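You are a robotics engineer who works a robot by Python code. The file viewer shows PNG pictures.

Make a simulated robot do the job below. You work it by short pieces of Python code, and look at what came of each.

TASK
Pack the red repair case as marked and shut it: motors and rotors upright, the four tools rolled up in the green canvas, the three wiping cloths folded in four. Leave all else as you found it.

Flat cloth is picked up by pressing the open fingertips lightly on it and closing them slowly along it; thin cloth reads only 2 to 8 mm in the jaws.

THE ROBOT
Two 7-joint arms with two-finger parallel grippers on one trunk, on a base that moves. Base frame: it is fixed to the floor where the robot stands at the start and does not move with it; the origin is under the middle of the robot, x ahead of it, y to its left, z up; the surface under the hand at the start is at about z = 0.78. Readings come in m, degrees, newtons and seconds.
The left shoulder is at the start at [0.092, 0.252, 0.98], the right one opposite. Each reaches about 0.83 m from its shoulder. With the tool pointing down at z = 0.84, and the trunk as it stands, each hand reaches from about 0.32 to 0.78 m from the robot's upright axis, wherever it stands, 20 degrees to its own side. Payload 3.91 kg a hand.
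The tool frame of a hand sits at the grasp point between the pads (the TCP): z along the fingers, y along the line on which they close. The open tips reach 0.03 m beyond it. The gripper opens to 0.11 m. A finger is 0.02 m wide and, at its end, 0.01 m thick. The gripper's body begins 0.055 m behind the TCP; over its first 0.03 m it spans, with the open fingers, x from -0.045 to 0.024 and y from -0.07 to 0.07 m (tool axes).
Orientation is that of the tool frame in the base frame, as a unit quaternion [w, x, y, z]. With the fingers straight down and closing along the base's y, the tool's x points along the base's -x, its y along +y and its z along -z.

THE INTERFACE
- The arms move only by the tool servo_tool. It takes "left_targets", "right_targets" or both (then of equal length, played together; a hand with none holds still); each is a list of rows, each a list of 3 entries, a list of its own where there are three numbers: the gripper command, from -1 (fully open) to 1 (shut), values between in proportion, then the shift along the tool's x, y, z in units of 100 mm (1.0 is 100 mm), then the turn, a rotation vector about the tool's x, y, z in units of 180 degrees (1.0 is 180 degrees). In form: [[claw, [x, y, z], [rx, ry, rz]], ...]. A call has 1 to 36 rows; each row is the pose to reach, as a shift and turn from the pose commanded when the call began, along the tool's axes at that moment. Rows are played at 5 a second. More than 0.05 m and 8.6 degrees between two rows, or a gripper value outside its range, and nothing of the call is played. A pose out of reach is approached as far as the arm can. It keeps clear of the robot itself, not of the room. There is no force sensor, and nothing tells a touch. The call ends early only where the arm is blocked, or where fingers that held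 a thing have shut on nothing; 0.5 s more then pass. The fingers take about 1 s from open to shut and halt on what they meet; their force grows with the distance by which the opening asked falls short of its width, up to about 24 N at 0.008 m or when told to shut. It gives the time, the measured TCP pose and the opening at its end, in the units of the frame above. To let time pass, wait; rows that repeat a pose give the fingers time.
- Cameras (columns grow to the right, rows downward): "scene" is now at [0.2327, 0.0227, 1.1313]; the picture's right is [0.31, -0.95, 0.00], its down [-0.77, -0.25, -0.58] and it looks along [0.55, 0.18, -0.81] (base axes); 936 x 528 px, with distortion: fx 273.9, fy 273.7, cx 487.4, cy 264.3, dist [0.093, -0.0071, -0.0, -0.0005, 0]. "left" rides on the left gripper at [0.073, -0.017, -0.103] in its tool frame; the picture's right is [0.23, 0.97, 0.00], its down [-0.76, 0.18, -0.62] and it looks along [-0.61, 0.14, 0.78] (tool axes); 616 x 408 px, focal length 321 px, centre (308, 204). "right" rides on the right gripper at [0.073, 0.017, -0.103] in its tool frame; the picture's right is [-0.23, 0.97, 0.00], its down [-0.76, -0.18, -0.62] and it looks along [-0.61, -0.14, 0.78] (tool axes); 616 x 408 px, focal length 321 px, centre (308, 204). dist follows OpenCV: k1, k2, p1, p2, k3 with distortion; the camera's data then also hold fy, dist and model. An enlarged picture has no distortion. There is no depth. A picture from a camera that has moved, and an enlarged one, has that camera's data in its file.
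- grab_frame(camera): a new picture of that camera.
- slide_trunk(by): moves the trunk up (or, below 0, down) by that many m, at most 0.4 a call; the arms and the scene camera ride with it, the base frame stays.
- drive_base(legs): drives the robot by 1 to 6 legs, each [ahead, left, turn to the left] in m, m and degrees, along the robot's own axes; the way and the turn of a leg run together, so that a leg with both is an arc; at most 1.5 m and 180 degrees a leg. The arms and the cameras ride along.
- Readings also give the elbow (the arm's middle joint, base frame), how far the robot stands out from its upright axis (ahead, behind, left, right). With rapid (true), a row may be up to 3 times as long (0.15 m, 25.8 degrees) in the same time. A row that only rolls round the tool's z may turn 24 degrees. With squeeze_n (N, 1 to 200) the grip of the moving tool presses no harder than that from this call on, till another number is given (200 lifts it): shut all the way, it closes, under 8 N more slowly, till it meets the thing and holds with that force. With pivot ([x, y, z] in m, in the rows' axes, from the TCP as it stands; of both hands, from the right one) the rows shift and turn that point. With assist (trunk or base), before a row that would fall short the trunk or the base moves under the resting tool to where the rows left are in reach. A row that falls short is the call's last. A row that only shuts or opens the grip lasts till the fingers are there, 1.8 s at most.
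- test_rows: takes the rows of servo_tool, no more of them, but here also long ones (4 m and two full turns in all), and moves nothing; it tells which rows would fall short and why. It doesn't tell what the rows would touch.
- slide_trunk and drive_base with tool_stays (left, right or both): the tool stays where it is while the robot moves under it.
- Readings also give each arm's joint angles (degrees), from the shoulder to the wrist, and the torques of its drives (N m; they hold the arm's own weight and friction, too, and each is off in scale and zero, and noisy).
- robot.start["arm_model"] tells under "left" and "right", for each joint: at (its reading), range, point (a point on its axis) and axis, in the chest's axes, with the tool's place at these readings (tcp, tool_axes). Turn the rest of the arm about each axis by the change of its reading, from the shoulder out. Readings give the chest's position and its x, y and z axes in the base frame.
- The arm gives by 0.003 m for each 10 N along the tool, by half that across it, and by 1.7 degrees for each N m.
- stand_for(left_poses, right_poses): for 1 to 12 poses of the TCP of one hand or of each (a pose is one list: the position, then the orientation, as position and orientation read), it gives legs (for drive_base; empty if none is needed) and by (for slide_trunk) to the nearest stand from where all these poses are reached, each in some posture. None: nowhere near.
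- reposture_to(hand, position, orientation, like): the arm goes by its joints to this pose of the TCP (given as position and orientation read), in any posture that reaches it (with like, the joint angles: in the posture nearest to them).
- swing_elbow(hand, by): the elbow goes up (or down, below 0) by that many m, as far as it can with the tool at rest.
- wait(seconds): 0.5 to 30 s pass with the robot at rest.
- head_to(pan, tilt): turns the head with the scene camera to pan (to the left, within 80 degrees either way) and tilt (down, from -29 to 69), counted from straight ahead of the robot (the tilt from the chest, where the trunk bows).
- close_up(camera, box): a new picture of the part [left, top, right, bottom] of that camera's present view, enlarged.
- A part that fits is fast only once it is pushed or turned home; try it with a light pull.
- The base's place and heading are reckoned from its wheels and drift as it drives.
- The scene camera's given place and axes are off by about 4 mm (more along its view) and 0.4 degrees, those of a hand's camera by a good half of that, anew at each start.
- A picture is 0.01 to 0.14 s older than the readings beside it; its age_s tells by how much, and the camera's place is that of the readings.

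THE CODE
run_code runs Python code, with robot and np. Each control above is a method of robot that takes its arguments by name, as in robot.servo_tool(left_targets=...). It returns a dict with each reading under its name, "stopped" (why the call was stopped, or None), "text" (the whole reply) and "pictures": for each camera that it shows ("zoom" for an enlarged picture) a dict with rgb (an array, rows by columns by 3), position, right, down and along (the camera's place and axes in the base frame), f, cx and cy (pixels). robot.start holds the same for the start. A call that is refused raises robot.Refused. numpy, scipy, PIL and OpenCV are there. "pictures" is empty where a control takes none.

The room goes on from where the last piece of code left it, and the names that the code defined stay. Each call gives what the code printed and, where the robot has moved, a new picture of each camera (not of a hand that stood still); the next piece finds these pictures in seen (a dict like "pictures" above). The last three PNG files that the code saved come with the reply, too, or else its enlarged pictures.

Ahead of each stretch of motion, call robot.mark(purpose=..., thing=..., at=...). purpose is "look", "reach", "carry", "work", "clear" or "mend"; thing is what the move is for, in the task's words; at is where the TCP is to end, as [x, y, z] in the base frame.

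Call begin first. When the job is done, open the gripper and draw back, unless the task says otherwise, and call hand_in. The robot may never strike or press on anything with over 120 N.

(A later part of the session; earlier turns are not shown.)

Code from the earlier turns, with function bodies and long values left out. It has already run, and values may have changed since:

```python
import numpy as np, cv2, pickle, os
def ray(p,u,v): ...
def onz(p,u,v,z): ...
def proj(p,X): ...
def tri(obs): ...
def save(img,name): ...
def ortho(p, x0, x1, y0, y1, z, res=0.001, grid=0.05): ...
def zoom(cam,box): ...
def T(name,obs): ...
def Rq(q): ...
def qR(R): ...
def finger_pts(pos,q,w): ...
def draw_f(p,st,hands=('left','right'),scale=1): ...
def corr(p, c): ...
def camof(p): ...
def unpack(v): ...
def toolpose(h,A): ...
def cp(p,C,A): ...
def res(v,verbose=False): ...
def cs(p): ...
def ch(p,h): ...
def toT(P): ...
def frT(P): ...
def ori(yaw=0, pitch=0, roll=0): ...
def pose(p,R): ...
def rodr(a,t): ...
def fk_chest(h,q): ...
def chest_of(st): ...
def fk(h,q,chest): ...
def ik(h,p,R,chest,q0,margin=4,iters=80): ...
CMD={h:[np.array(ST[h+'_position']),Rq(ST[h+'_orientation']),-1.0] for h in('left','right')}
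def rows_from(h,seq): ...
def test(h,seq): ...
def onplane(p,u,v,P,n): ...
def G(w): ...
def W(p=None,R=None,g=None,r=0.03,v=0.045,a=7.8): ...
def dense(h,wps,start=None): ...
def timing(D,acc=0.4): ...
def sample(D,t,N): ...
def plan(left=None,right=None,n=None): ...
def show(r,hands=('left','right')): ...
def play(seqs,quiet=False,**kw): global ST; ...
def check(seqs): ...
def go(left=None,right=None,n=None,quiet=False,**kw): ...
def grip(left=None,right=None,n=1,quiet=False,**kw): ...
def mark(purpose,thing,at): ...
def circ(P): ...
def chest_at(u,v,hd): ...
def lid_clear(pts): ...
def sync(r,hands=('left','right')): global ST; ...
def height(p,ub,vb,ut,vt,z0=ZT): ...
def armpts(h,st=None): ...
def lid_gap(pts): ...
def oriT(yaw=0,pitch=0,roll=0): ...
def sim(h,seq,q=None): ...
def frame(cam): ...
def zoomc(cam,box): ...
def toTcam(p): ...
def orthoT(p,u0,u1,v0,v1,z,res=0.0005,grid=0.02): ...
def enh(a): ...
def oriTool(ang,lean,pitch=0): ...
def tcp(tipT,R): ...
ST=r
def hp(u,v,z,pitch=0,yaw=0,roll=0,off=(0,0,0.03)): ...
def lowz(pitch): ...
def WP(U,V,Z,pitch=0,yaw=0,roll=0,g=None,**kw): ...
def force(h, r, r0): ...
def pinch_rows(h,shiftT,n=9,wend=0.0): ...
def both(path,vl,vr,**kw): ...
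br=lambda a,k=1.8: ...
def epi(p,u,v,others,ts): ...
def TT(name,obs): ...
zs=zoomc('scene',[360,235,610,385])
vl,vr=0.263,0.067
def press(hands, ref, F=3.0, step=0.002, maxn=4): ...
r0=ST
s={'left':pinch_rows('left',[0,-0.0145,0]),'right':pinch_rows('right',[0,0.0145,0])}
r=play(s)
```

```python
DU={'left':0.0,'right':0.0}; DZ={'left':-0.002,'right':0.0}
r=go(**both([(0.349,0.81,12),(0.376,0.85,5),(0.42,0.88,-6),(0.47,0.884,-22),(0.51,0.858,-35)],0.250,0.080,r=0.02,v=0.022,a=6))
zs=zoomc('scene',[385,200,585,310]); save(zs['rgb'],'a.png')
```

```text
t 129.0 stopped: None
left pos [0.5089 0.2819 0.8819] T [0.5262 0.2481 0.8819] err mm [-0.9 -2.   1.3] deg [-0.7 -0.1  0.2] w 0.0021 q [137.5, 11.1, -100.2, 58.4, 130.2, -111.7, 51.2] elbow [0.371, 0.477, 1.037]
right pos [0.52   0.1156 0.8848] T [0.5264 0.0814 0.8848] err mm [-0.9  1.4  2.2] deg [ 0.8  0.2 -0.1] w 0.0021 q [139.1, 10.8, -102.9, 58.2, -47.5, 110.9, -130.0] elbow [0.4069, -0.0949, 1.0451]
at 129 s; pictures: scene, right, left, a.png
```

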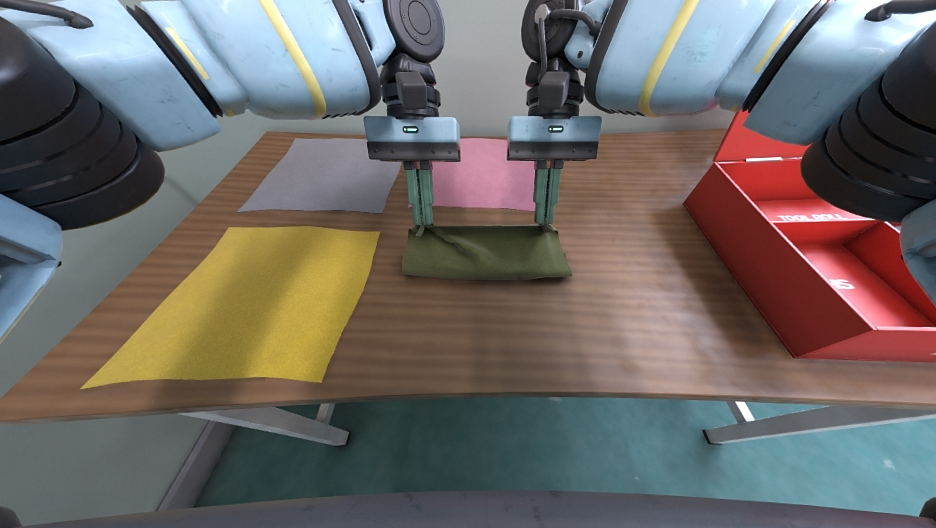

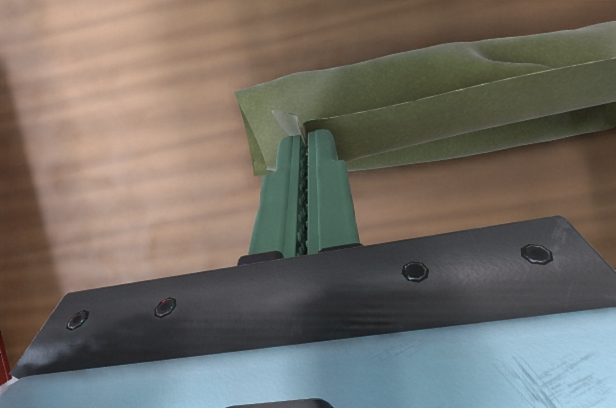

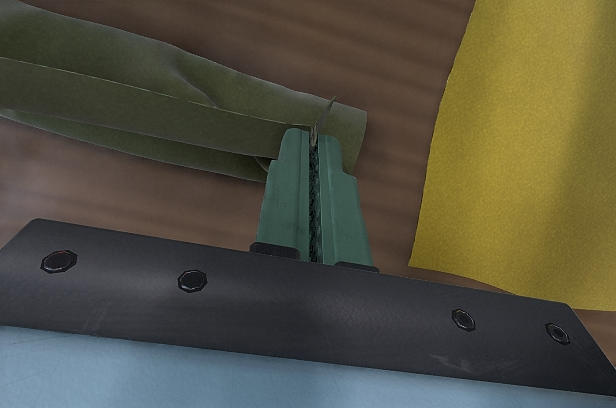

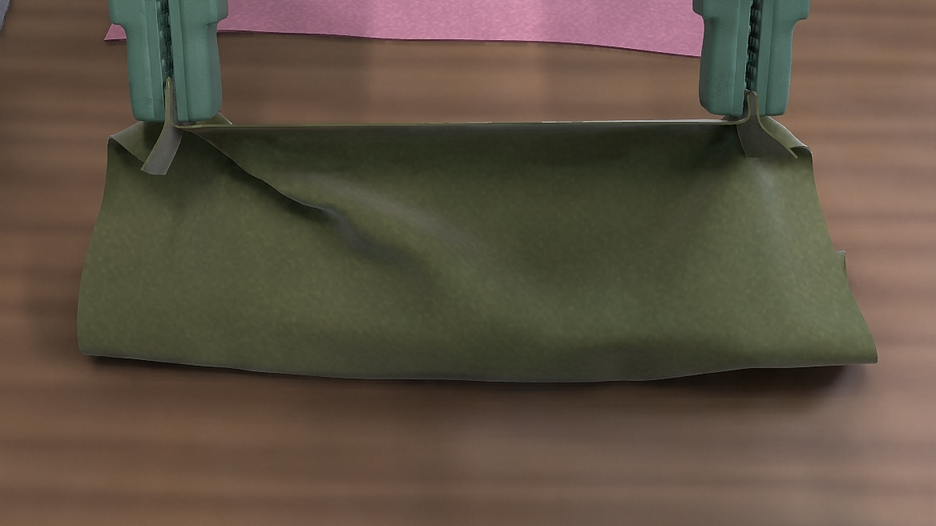

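```python
r=go(**both([(0.524,0.836,-39),(0.530,0.812,-42)],0.2465,0.0825,r=0.015,v=0.012,a=5))
zs=zoomc('scene',[385,200,585,310]); save(zs['rgb'],'a.png')
```

```text
t 130.5 stopped: None
left pos [0.532  0.2809 0.8323] T [0.5492 0.2456 0.8323] err mm [-0.8 -1.   0. ] deg [-0.1  0.2 -0. ] w 0.0021 q [134.7, -0.8, -119.8, 36.3, 142.5, -115.2, 35.3] elbow [0.379, 0.4119, 1.0142]
right pos [0.543  0.1185 0.8347] T [0.5496 0.0828 0.8347] err mm [-0.5  0.3  0.4] deg [ 0.1 -0.2 -0.2] w 0.0019 q [135.0, -0.3, -119.0, 36.9, -37.9, 115.0, -144.1] elbow [0.4082, -0.0329, 1.0161]
at 131 s; pictures: scene, right, left, a.png
```

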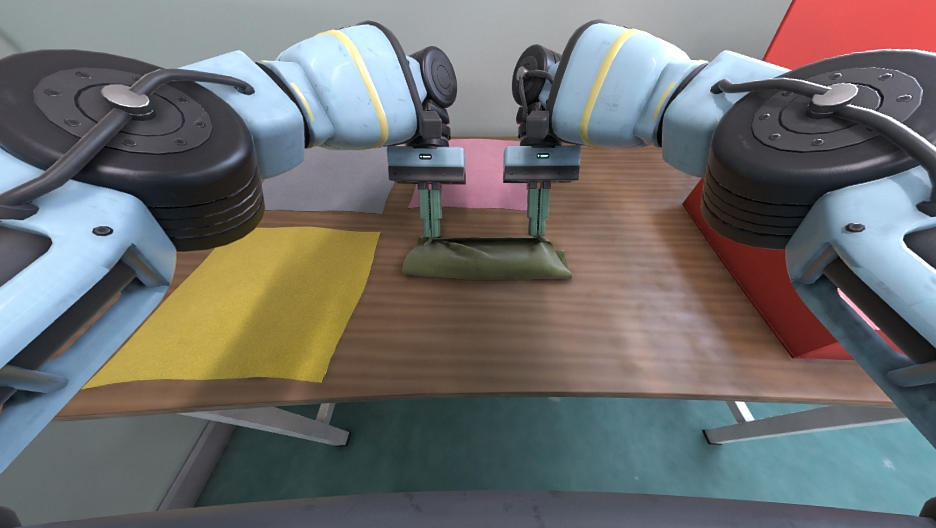

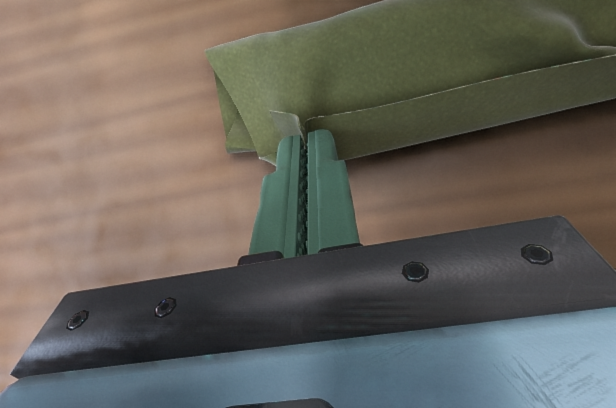

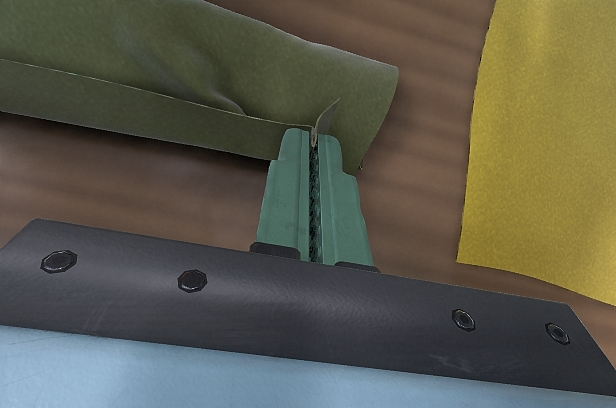

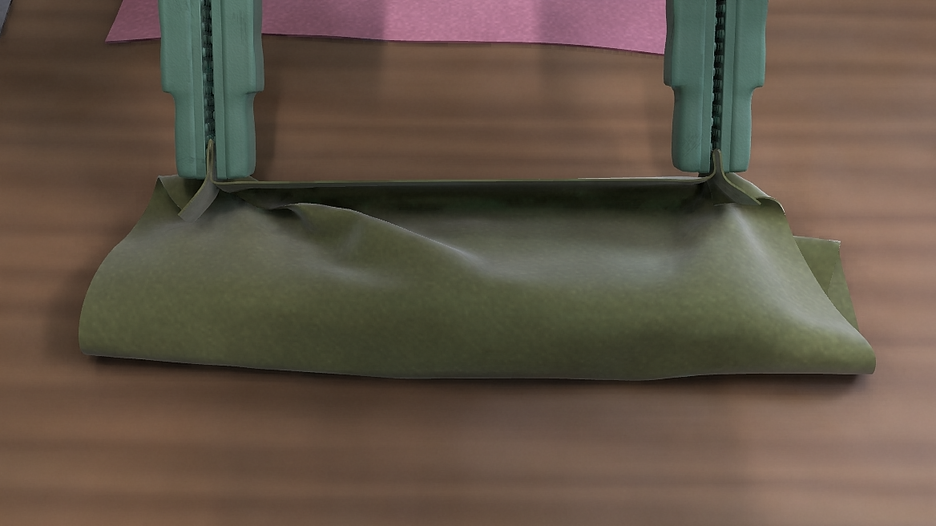

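```python
mark('clear','green canvas',hp(0.55,0.0,0.86,-10)[0])
r=go(left=[WP(0.535,0.257,0.811,-40,g=G(0.026),r=0.003,v=0.003),WP(0.556,0.268,0.818,-30,g=G(0.034),r=0.01,v=0.012),WP(0.56,0.33,0.87,-8,v=0.03)],
     right=[WP(0.535,0.072,0.813,-40,g=G(0.026),r=0.003,v=0.003),WP(0.556,0.061,0.82,-30,g=G(0.034),r=0.01,v=0.012),WP(0.555,0.04,0.87,-8,v=0.03)])
zs=zoomc('scene',[385,200,585,310]); save(zs['rgb'],'a.png')
```

```text
t 133.0 stopped: None
left pos [0.5414 0.3653 0.8997] T [0.5641 0.3292 0.8997] err mm [-0.  -0.8 -0. ] deg [ 0.   0.  -0.1] w 0.034 q [153.9, 24.9, -115.4, 78.3, 122.5, -88.7, 45.8] elbow [0.3239, 0.555, 1.111]
right pos [0.5557 0.0764 0.8994] T [0.5595 0.04   0.8994] err mm [ 0.3  0.  -0.3] deg [-0.2  0.   0.2] w 0.0338 q [154.1, 19.8, -115.4, 77.0, -55.4, 87.5, -131.4] elbow [0.3769, -0.15, 1.116]
at 133 s; pictures: scene, right, left, a.png
```

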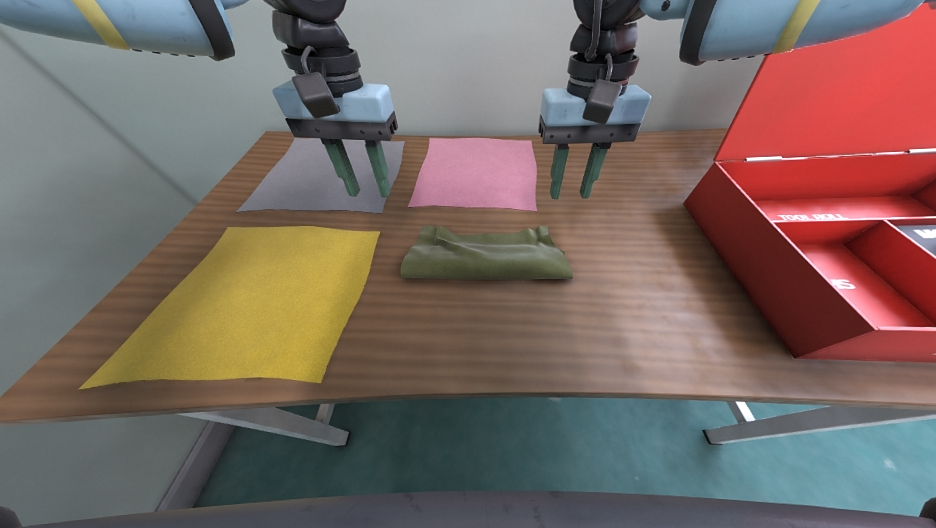

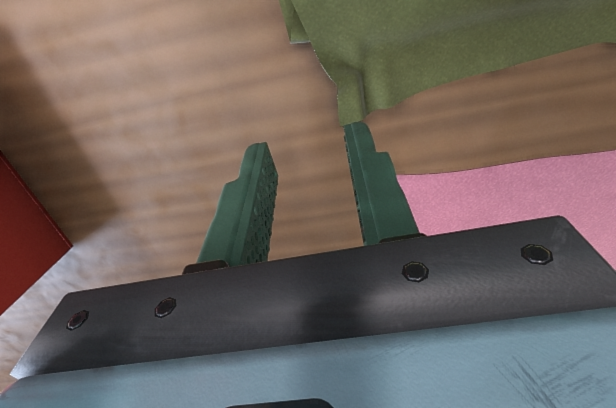

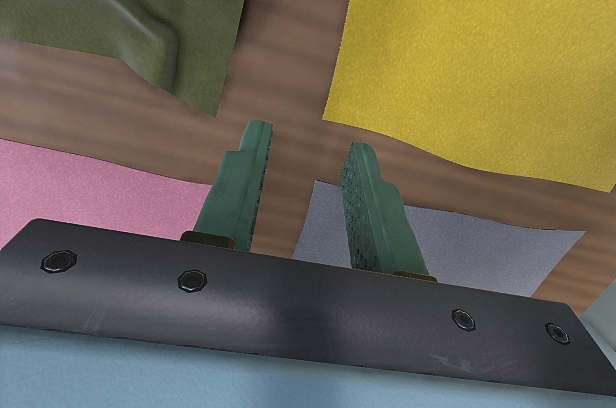

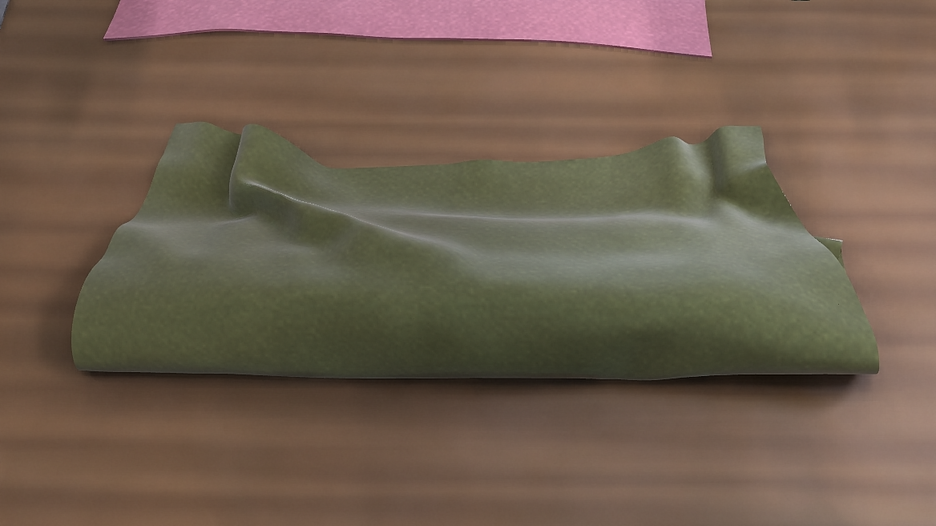

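```python
mark('reach','tool roll',hp(0.482,0.153,0.787,0,-90)[0])
r=go(left=[WP(0.52,0.46,0.90,0)],right=[WP(0.50,0.14,0.875,0,-75,g=G(0.085),r=0.03),WP(0.483,0.153,0.84,0,-90,v=0.03)])
zs=zoomc('scene',[385,200,585,310]); save(zs['rgb'],'a.png')
zr=zoomc('right',[130,0,500,245]); save(br(zr['rgb'],1.4),'b.png')
save(orthoT(frame('right'),0.42,0.60,0.0,0.24,0.80,res=0.0004),'c.png')
```

```text
t 136.2 stopped: None
left pos [0.488  0.4926 0.9303] T [0.5191 0.4597 0.9303] err mm [-0.9 -0.3  0.3] deg [-0.4  0.2 -0.2] w 0.034 q [153.8, 50.8, -103.3, 97.0, 108.0, -95.8, 45.0] elbow [0.2421, 0.673, 1.0801]
right pos [0.4717 0.1846 0.8705] T [0.4827 0.1534 0.8705] err mm [-0.3  0.4  0.5] deg [-0.1 -0.1  0.1] w 0.084 q [153.8, 11.9, -109.7, 93.9, -63.9, 76.1, -16.0] elbow [0.381, -0.1043, 1.1221]
at 136 s; pictures: scene, right, left, a.png, b.png, c.png
```

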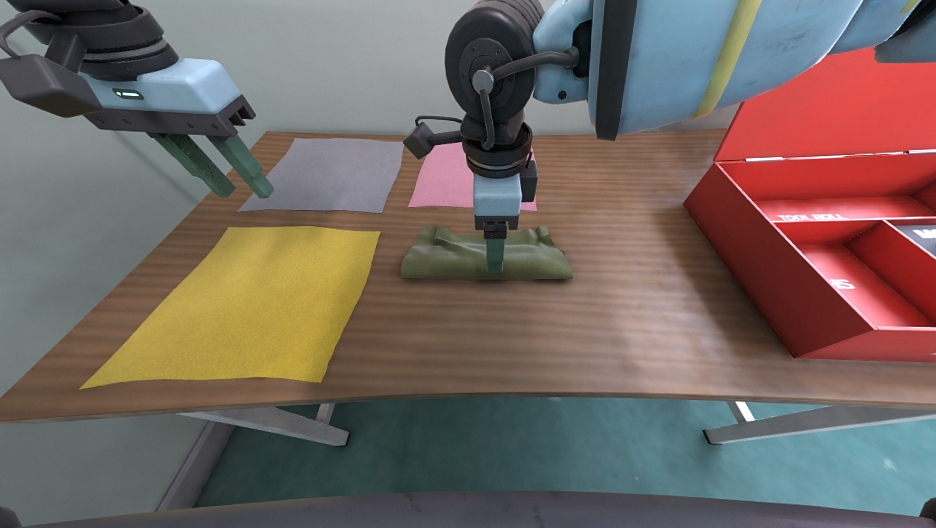

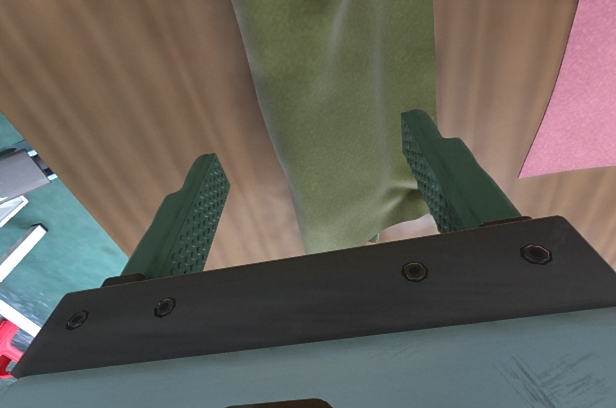

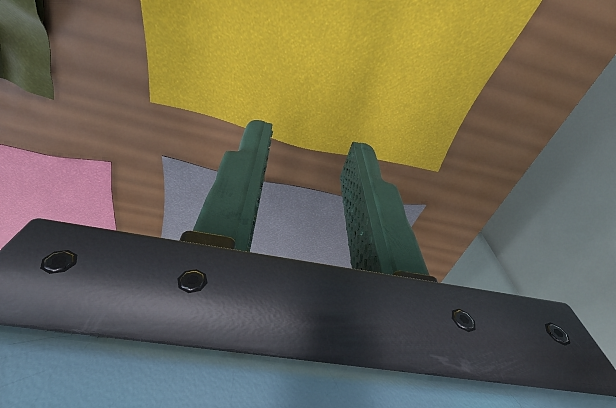

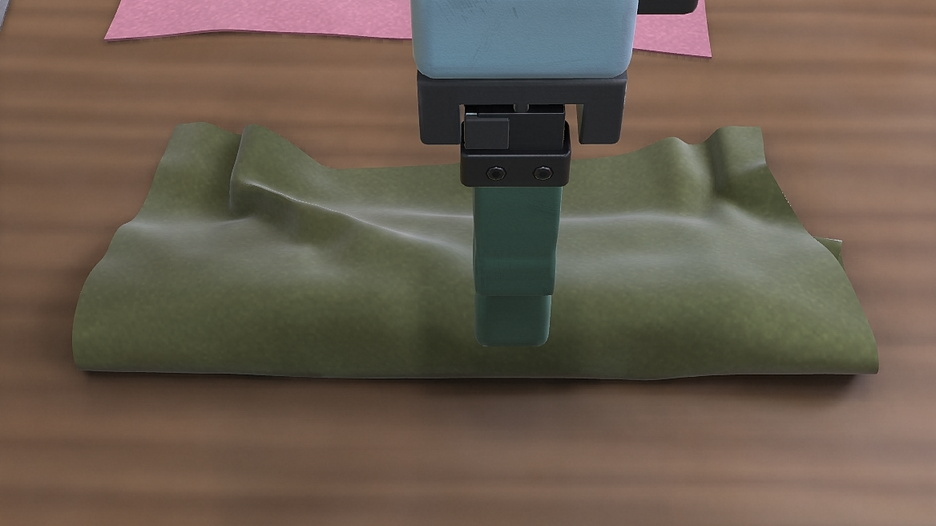

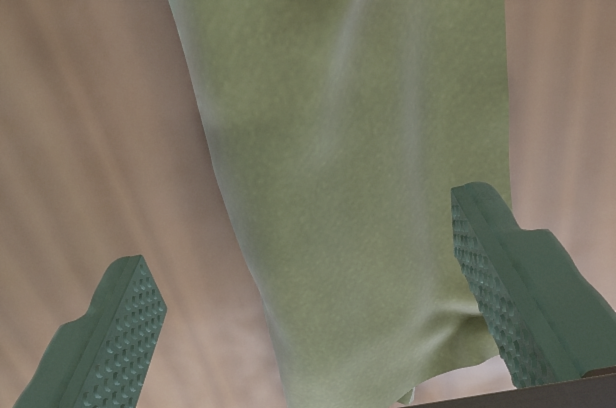

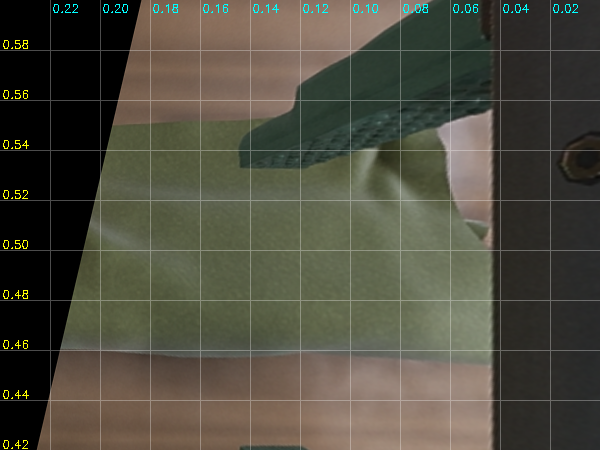

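```python
def sweep(pa,pb,u0,u1,v0,v1,zs_,res=0.0005,sig=7):
    best=None; sc=[]
    for z in zs_:
        ims=[]
        for p in(pa,pb):
            g=orthoT(p,u0,u1,v0,v1,z,res,grid=0).astype(np.float32).mean(2)
            g=cv2.GaussianBlur(g,(0,0),1.0)-cv2.GaussianBlur(g,(0,0),3.5); ims.append(np.clip(g,-3,3))
        a,b=ims; Gs=lambda x: cv2.GaussianBlur(x,(0,0),sig)
        sc.append(Gs(a*b)/np.sqrt(Gs(a*a)*Gs(b*b)+1e-6))
    return np.array(sc)
zs_=np.arange(0.778,0.83,0.0005)
za=zoomc('scene',[420,225,560,290]); zr=zoomc('right',[200,0,470,180])
sc=sweep(za,zr,0.43,0.59,0.10,0.21,zs_)
vs=np.arange(0.21,0.10,-0.0005)
outs=[]
for va,vb in((0.175,0.195),(0.11,0.135)):
    m=(vs>va)&(vs<vb); prof=sc[:,:,:len(vs)][:,:,m[:sc.shape[2]]].mean(2)
    outs.append(cv2.resize(np.clip(prof[::-1,::-1]*500,0,255),None,fx=3,fy=3))
    us=np.arange(0.59,0.43,-0.0005)
    print([(round(float(us[i]),3),round(float(zs_[prof[:,i].argmax()]),4),round(float(prof[:,i].max()),2)) for i in range(0,len(us),12)])
save(np.vstack(outs),'a.png')
```

```text
[(0.59, 0.783, 0.01), (0.584, 0.7845, 0.05), (0.578, 0.817, 0.48), (0.572, 0.82, 0.85), (0.566, 0.82, 0.82), (0.56, 0.82, 0.69), (0.554, 0.786, 0.51), (0.548, 0.7975, 0.3), (0.542, 0.817, 0.29), (0.536, 0.789, 0.13), (0.53, 0.7935, 0.29), (0.524, 0.794, 0.54), (0.518, 0.824, 0.49), (0.512, 0.8095, 0.29), (0.506, 0.81, 0.5), (0.5, 0.8105, 0.46), (0.494, 0.8135, 0.14), (0.488, 0.82, 0.19), (0.482, 0.819, 0.18), (0.476, 0.806, 0.27), (0.47, 0.7985, 0.3), (0.464, 0.7895, 0.5), (0.458, 0.79, 0.77), (0.452, 0.79, 0.76), (0.446, 0.8005, 0.42), (0.44, 0.785, 0.49), (0.434, 0.779, 0.43)]
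[(0.59, 0.78, 0.05), (0.584, 0.811, 0.86), (0.578, 0.812, 0.88), (0.572, 0.8125, 0.77), (0.566, 0.8125, 0.58), (0.56, 0.8025, 0.34), (0.554, 0.802, 0.14), (0.548, 0.827, 0.17), (0.542, 0.8275, 0.26), (0.536, 0.778, 0.37), (0.53, 0.8185, 0.34), (0.524, 0.7905, 0.29), (0.518, 0.8, 0.21), (0.512, 0.7995, 0.2), (0.506, 0.81, 0.17), (0.5, 0.799, 0.21), (0.494, 0.7985, 0.17), (0.488, 0.779, 0.13), (0.482, 0.8035, 0.16), (0.476, 0.8165, 0.15), (0.47, 0.8145, 0.15), (0.464, 0.809, 0.19), (0.458, 0.79, 0.42), (0.452, 0.79, 0.34), (0.446, 0.778, 0.21), (0.44, 0.784, 0.37), (0.434, 0.7845, 0.65)]
at 136 s; pictures: a.png
```

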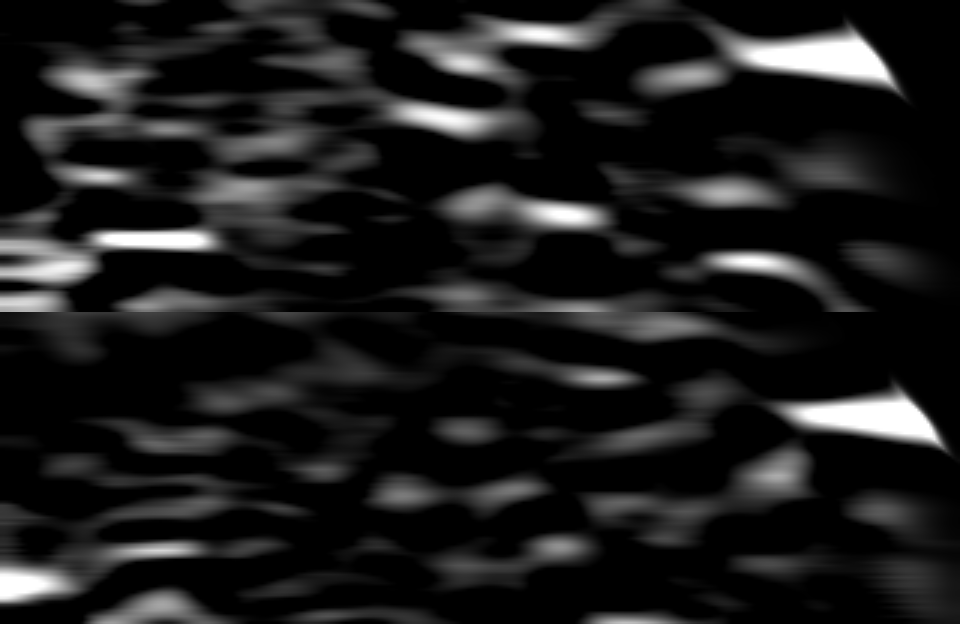

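```python
r0=ST
r=go(right=[WP(0.489,0.153,0.81,0,-90,r=0.01,v=0.02),WP(0.489,0.153,0.7885,0,-90,v=0.01)])
p0,R0_,g0=CMD['right']
s={'right':[(p0+[0,0,-0.0001*i],R0_,g_) for i,g_ in enumerate(np.linspace(g0,G(0.022),8)[1:])]+[(p0+[0,0,-0.0006],R0_,1.0)]}
r=play(s)
print(force('right',r,r0))
zs=zoomc('scene',[385,200,585,310]); save(zs['rgb'],'a.png')
```

```text
t 137.6 stopped: None
right pos [0.4778 0.1847 0.8183] T [0.4888 0.1531 0.8183] err mm [-0.2  0.1 -0.2] deg [0.  0.  0.1] w 0.084 q [148.9, 11.2, -112.6, 94.1, -68.6, 71.7, -15.0] elbow [0.3928, -0.0989, 1.094]
t 140.6 stopped: None
right pos [0.4779 0.1843 0.8203] T [0.4889 0.1527 0.8203] err mm [-0.1 -0.3  2.4] deg [ 0.  -0.3  0.1] w 0.0386 q [149.0, 11.3, -112.5, 94.3, -68.7, 71.7, -14.9] elbow [0.3929, -0.1002, 1.0952]
[-1.4  1.5 -3.4]
at 141 s; pictures: scene, right, a.png
```

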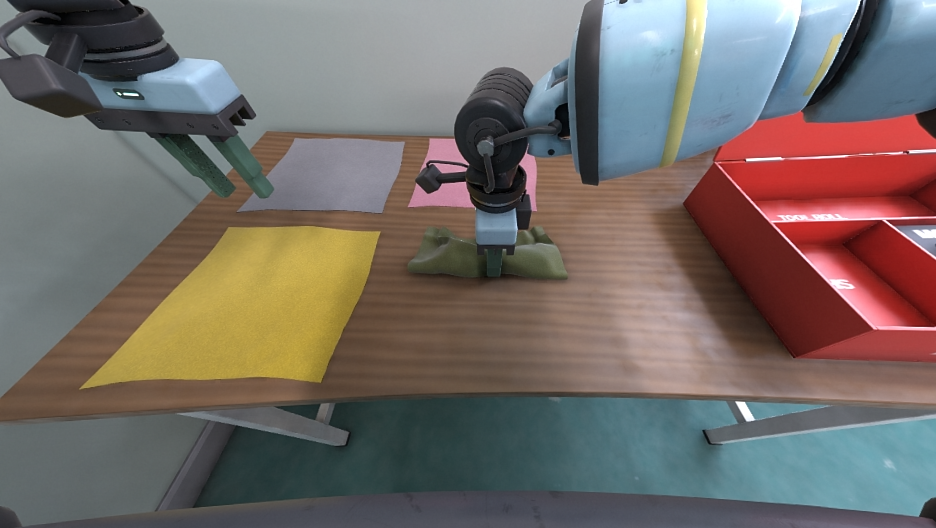

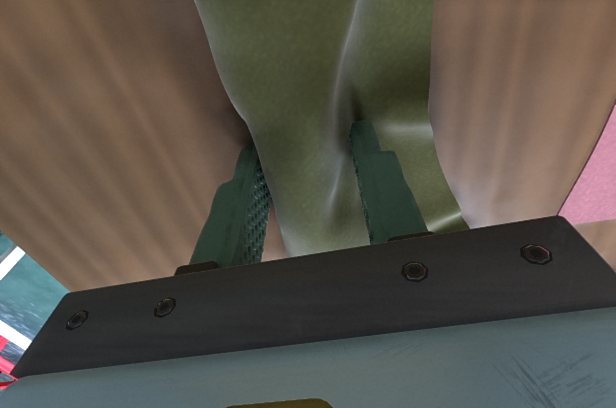

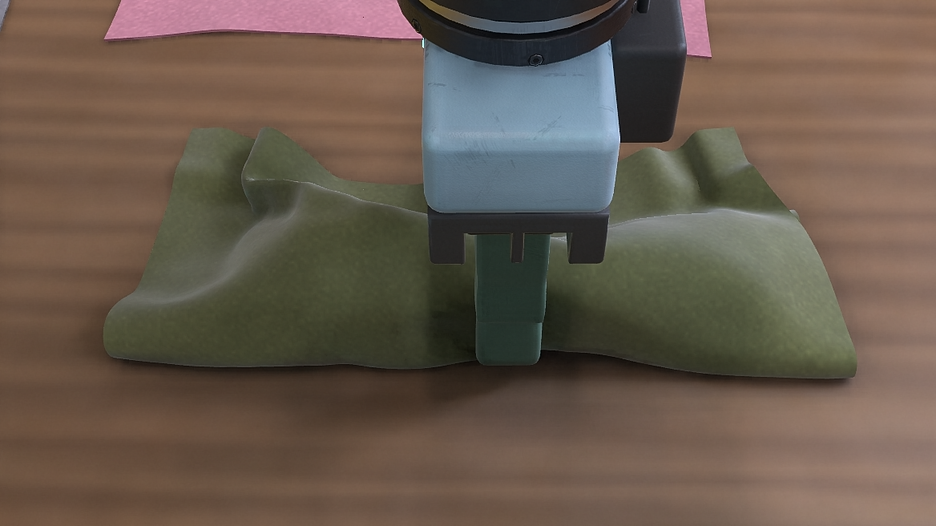

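```python
mark('carry','tool roll',hp(0.585,-0.39,0.79,15,-90)[0])
r=go(right=[WP(0.489,0.153,0.83,0,-90,r=0.02,v=0.012),WP(0.49,0.10,0.90,6,-90,r=0.04,v=0.025),WP(0.495,0.0,0.925,10,-90,v=0.03)])
zs=zoomc('scene',[470,150,810,340]); save(zs['rgb'],'a.png')
print(force('right',r,r0))
```

```text
t 143.8 stopped: None
right pos [0.4885 0.0314 0.9549] T [ 0.4895 -0.0005  0.9549] err mm [-0.2 -0.5  0.4] deg [0.1 0.1 0.3] w 0.0388 q [153.3, 39.4, -94.3, 108.2, -75.9, 91.8, -21.7] elbow [0.34, -0.254, 1.1]
[ 2.  10.7 -2.8]
at 144 s; pictures: scene, right, a.png
```

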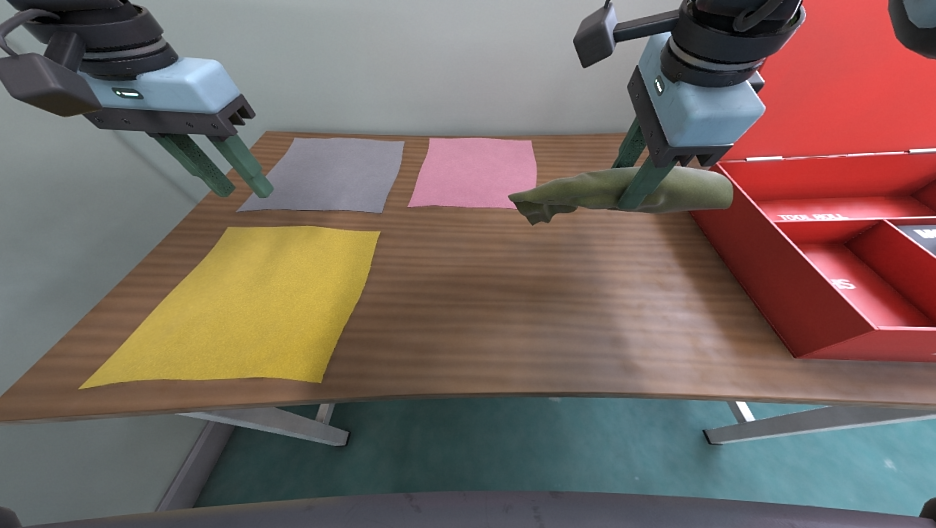

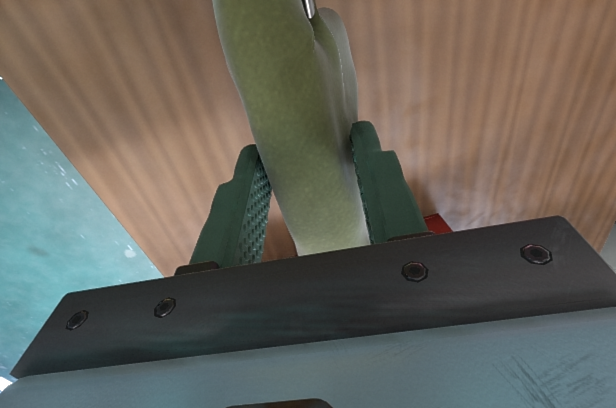

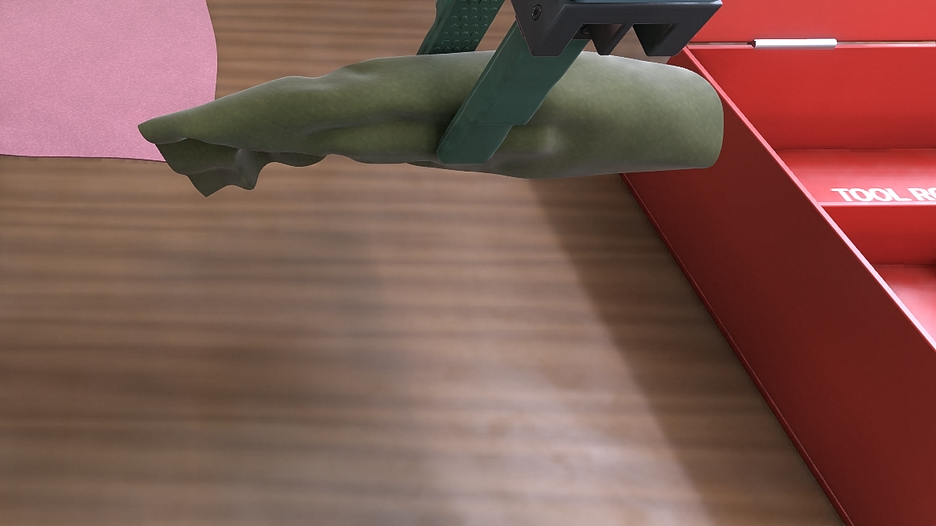

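```python
zr=zoomc('right',[250,0,400,100]); save(br(zr['rgb'],1.3),'a.png')
zs=zoomc('scene',[500,160,640,240]); save(br(zs['rgb'],1.3),'b.png')
save(br(frame('left')['rgb'],1.2),'c.png')
for z in(0.92,0.93,0.94,0.95): print(toT(onz(frame('right'),311,17,z)))
```

```text
[0.5083 0.0524 0.92  ]
[0.5068 0.0538 0.93  ]
[0.5054 0.0553 0.94  ]
[0.5039 0.0567 0.95  ]
at 145 s; pictures: a.png, b.png, c.png
```

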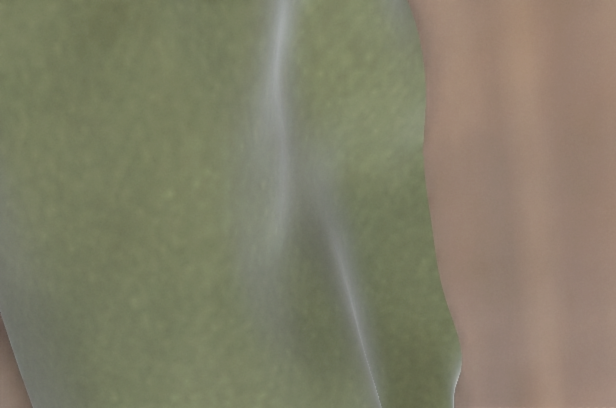

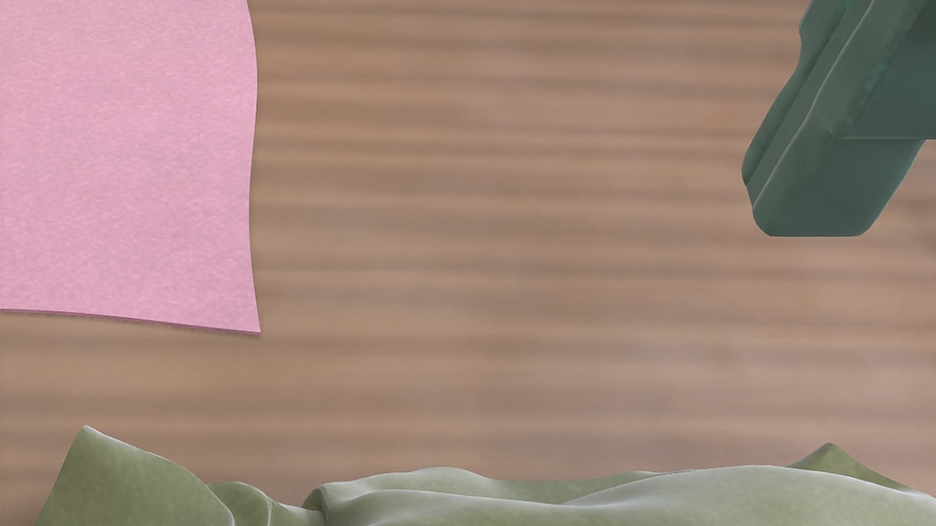

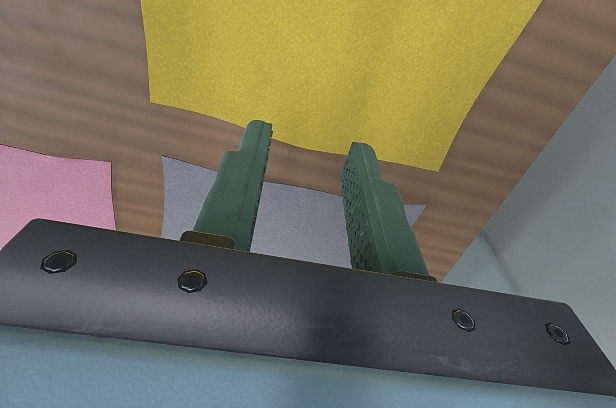

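```python
Sx=frame('scene'); save(Sx['rgb'],'a.png')
zs=zoomc('scene',[490,200,740,340]); save(br(zs['rgb'],1.2),'b.png')
save(br(frame('right')['rgb'],1.2),'c.png')
```

```text
at 145 s; pictures: a.png, b.png, c.png
```

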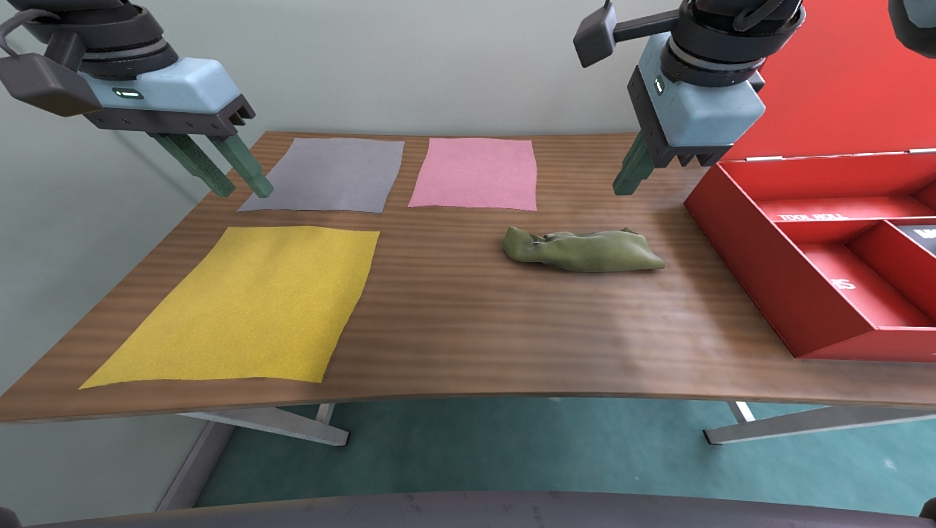

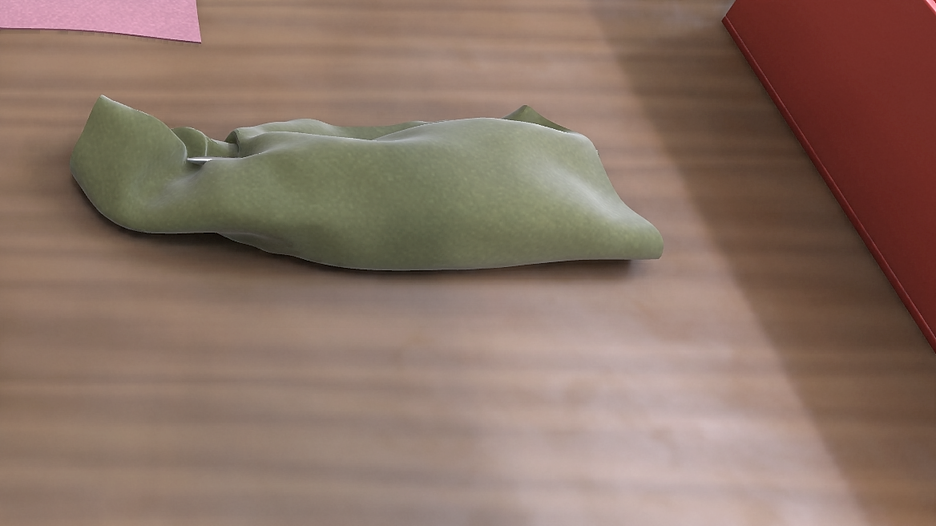

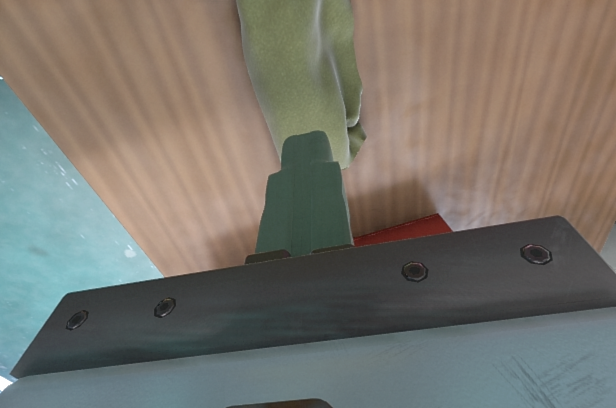

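```python
za=zoomc('scene',[495,215,585,275]); save(br(za['rgb'],1.3),'a.png')
zb=zoomc('scene',[580,215,680,280]); save(br(zb['rgb'],1.3),'b.png')
zr=zoomc('right',[180,0,440,175]); save(br(zr['rgb'],1.3),'c.png')
for n,u,v in [('shaft',200,160),('L top',103,96),('L',72,165),('R near',660,255),('near mid',400,270),('far',300,120),('R far',527,106)]:
    print(n,[np.round(toT(onz(zs,u,v,z)),3) for z in(0.786,0.80,0.815)])
```

```text
shaft [array([0.535, 0.075, 0.786]), array([0.522, 0.079, 0.8  ]), array([0.509, 0.083, 0.815])]
L top [array([0.576, 0.117, 0.786]), array([0.562, 0.119, 0.8  ]), array([0.547, 0.121, 0.815])]
L [array([0.532, 0.134, 0.786]), array([0.52 , 0.135, 0.8  ]), array([0.506, 0.136, 0.815])]
R near [array([ 0.479, -0.114,  0.786]), array([ 0.469, -0.103,  0.8  ]), array([ 0.458, -0.091,  0.815])]
near mid [array([ 0.472, -0.002,  0.786]), array([0.462, 0.005, 0.8  ]), array([0.451, 0.012, 0.815])]
far [array([0.56 , 0.025, 0.786]), array([0.546, 0.031, 0.8  ]), array([0.532, 0.037, 0.815])]
R far [array([ 0.568, -0.085,  0.786]), array([ 0.554, -0.075,  0.8  ]), array([ 0.54 , -0.064,  0.815])]
at 145 s; pictures: a.png, b.png, c.png
```

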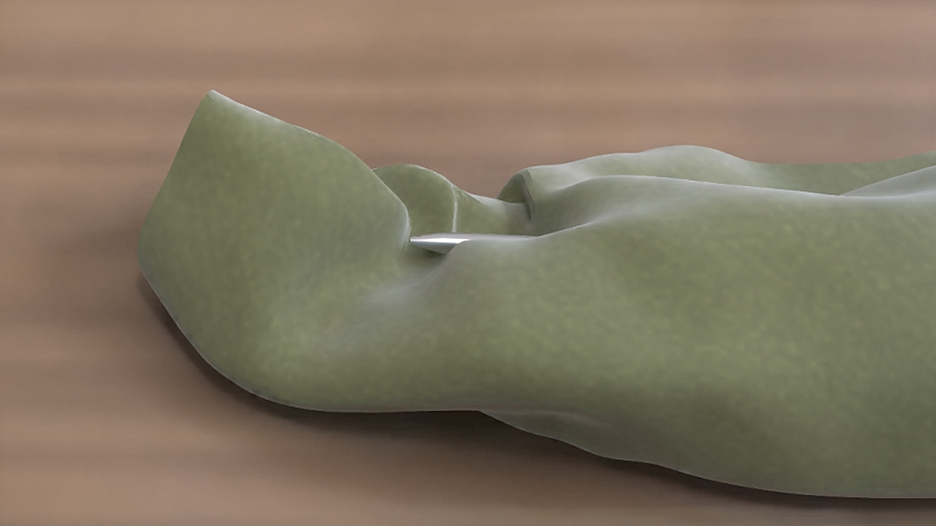

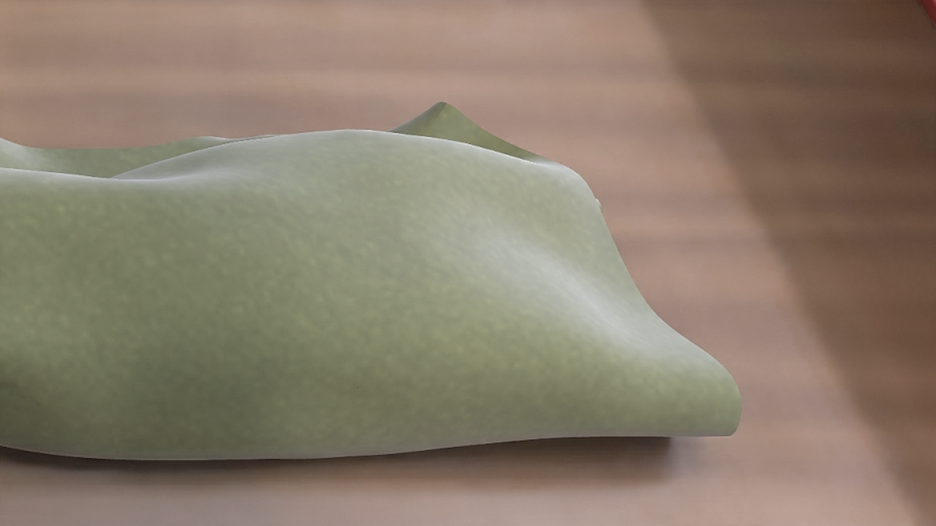

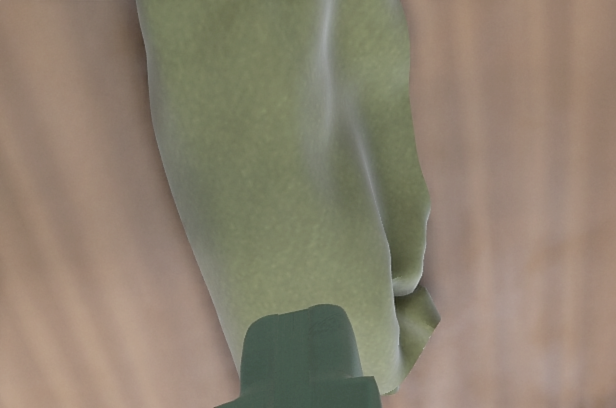

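```python
mark('mend','tool roll',hp(0.51,0.12,0.85,0,-90,-20)[0])
CMD['right'][2]=1.0
r=go(right=[WP(0.51,0.115,0.85,0,-90,-20,g=G(0.1))])
zr=zoomc('right',[150,20,480,240]); save(br(zr['rgb'],1.5),'a.png')
```

```text
t 147.0 stopped: None
right pos [0.5005 0.1579 0.8783] T [0.5097 0.1249 0.8783] err mm [-0.2 -0.4  0.1] deg [0.  0.1 0.2] w 0.0998 q [146.4, 6.1, -103.0, 82.2, -75.1, 101.6, -17.9] elbow [0.3959, -0.068, 1.0859]
at 147 s; pictures: scene, right, a.png
```

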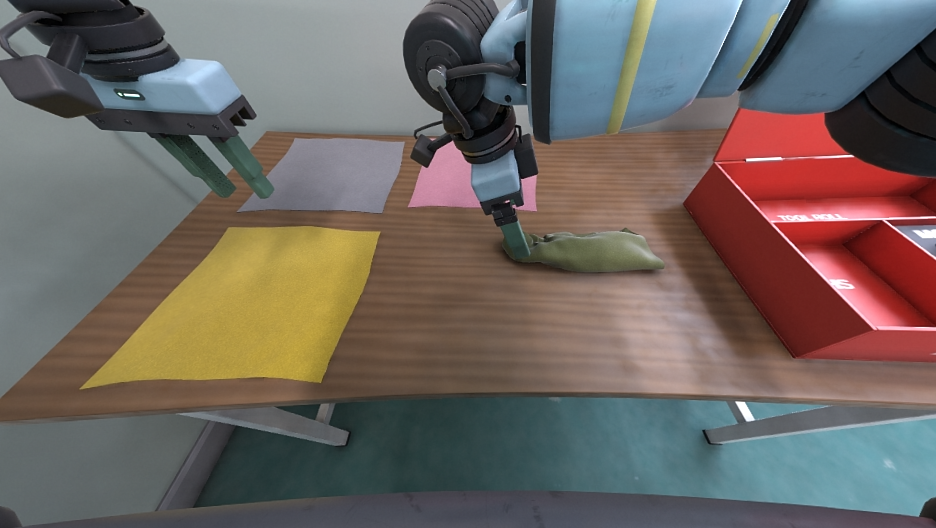

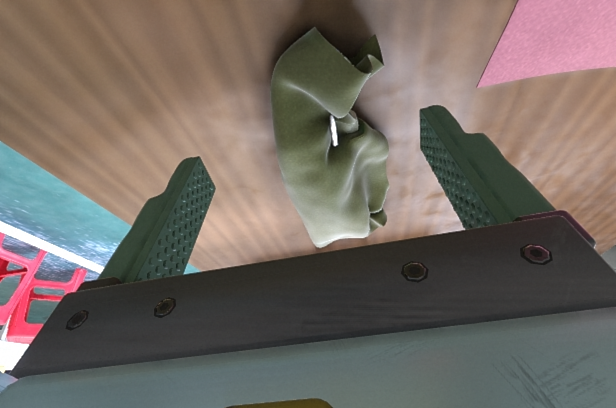

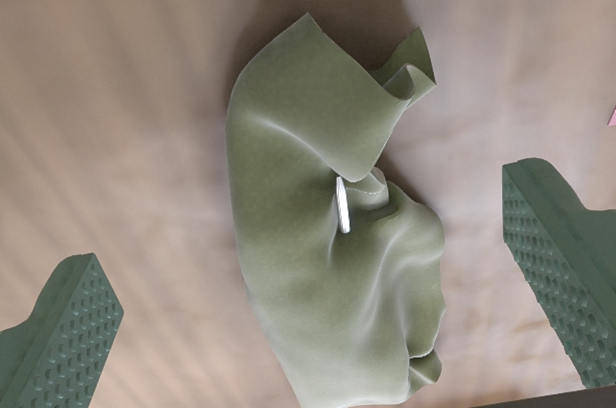

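```python
mark('mend','green canvas',hp(0.55,-0.075,0.79,0)[0])
r=robot.drive_base(legs=[[0,-0.155,0]]); sync(r); print(r['robot x, y, heading'],toT([*r['robot x, y, heading'][:2],0]))
r=go(left=[WP(0.565,0.10,0.86,-12,g=G(0.06))],right=[WP(0.565,-0.075,0.86,-12,g=G(0.036))])
zl=zoomc('left',[60,0,460,265]); zr=zoomc('right',[156,0,556,265]); save(np.hstack([br(zl['rgb'],1.5),br(zr['rgb'],1.5)]),'a.png')
zs=zoomc('scene',[385,200,605,310]); save(br(zs['rgb'],1.3),'b.png')
save(np.hstack([br(orthoT(frame(h),0.44,0.62,v0,v0+0.2,0.79,res=0.00033),1.5) for h,v0 in(('left',-0.03),('right',-0.14))]),'c.png')
```

```text
[-0.0182, 0.0128, 3.9] [-0.0173  0.014   0.    ]
t 152.4 stopped: None
left pos [0.5636 0.139  0.8889] T [0.5715 0.1019 0.8889] err mm [ 0.1  2.  -0.4] deg [-0.3 -0.1 -0. ] w 0.0591 q [142.9, 14.8, -101.3, 66.4, 116.5, -97.4, 50.7] elbow [0.3701, 0.345, 1.066]
right pos [ 0.5748 -0.0359  0.8892] T [ 0.5712 -0.0733  0.8892] err mm [-0.1  1.7 -0.1] deg [-0.1 -0.1  0.1] w 0.0376 q [136.1, 14.3, -88.7, 65.7, -73.6, 104.3, -126.4] elbow [0.4178, -0.268, 1.034]
at 152 s; pictures: scene, right, left, a.png, b.png, c.png
```

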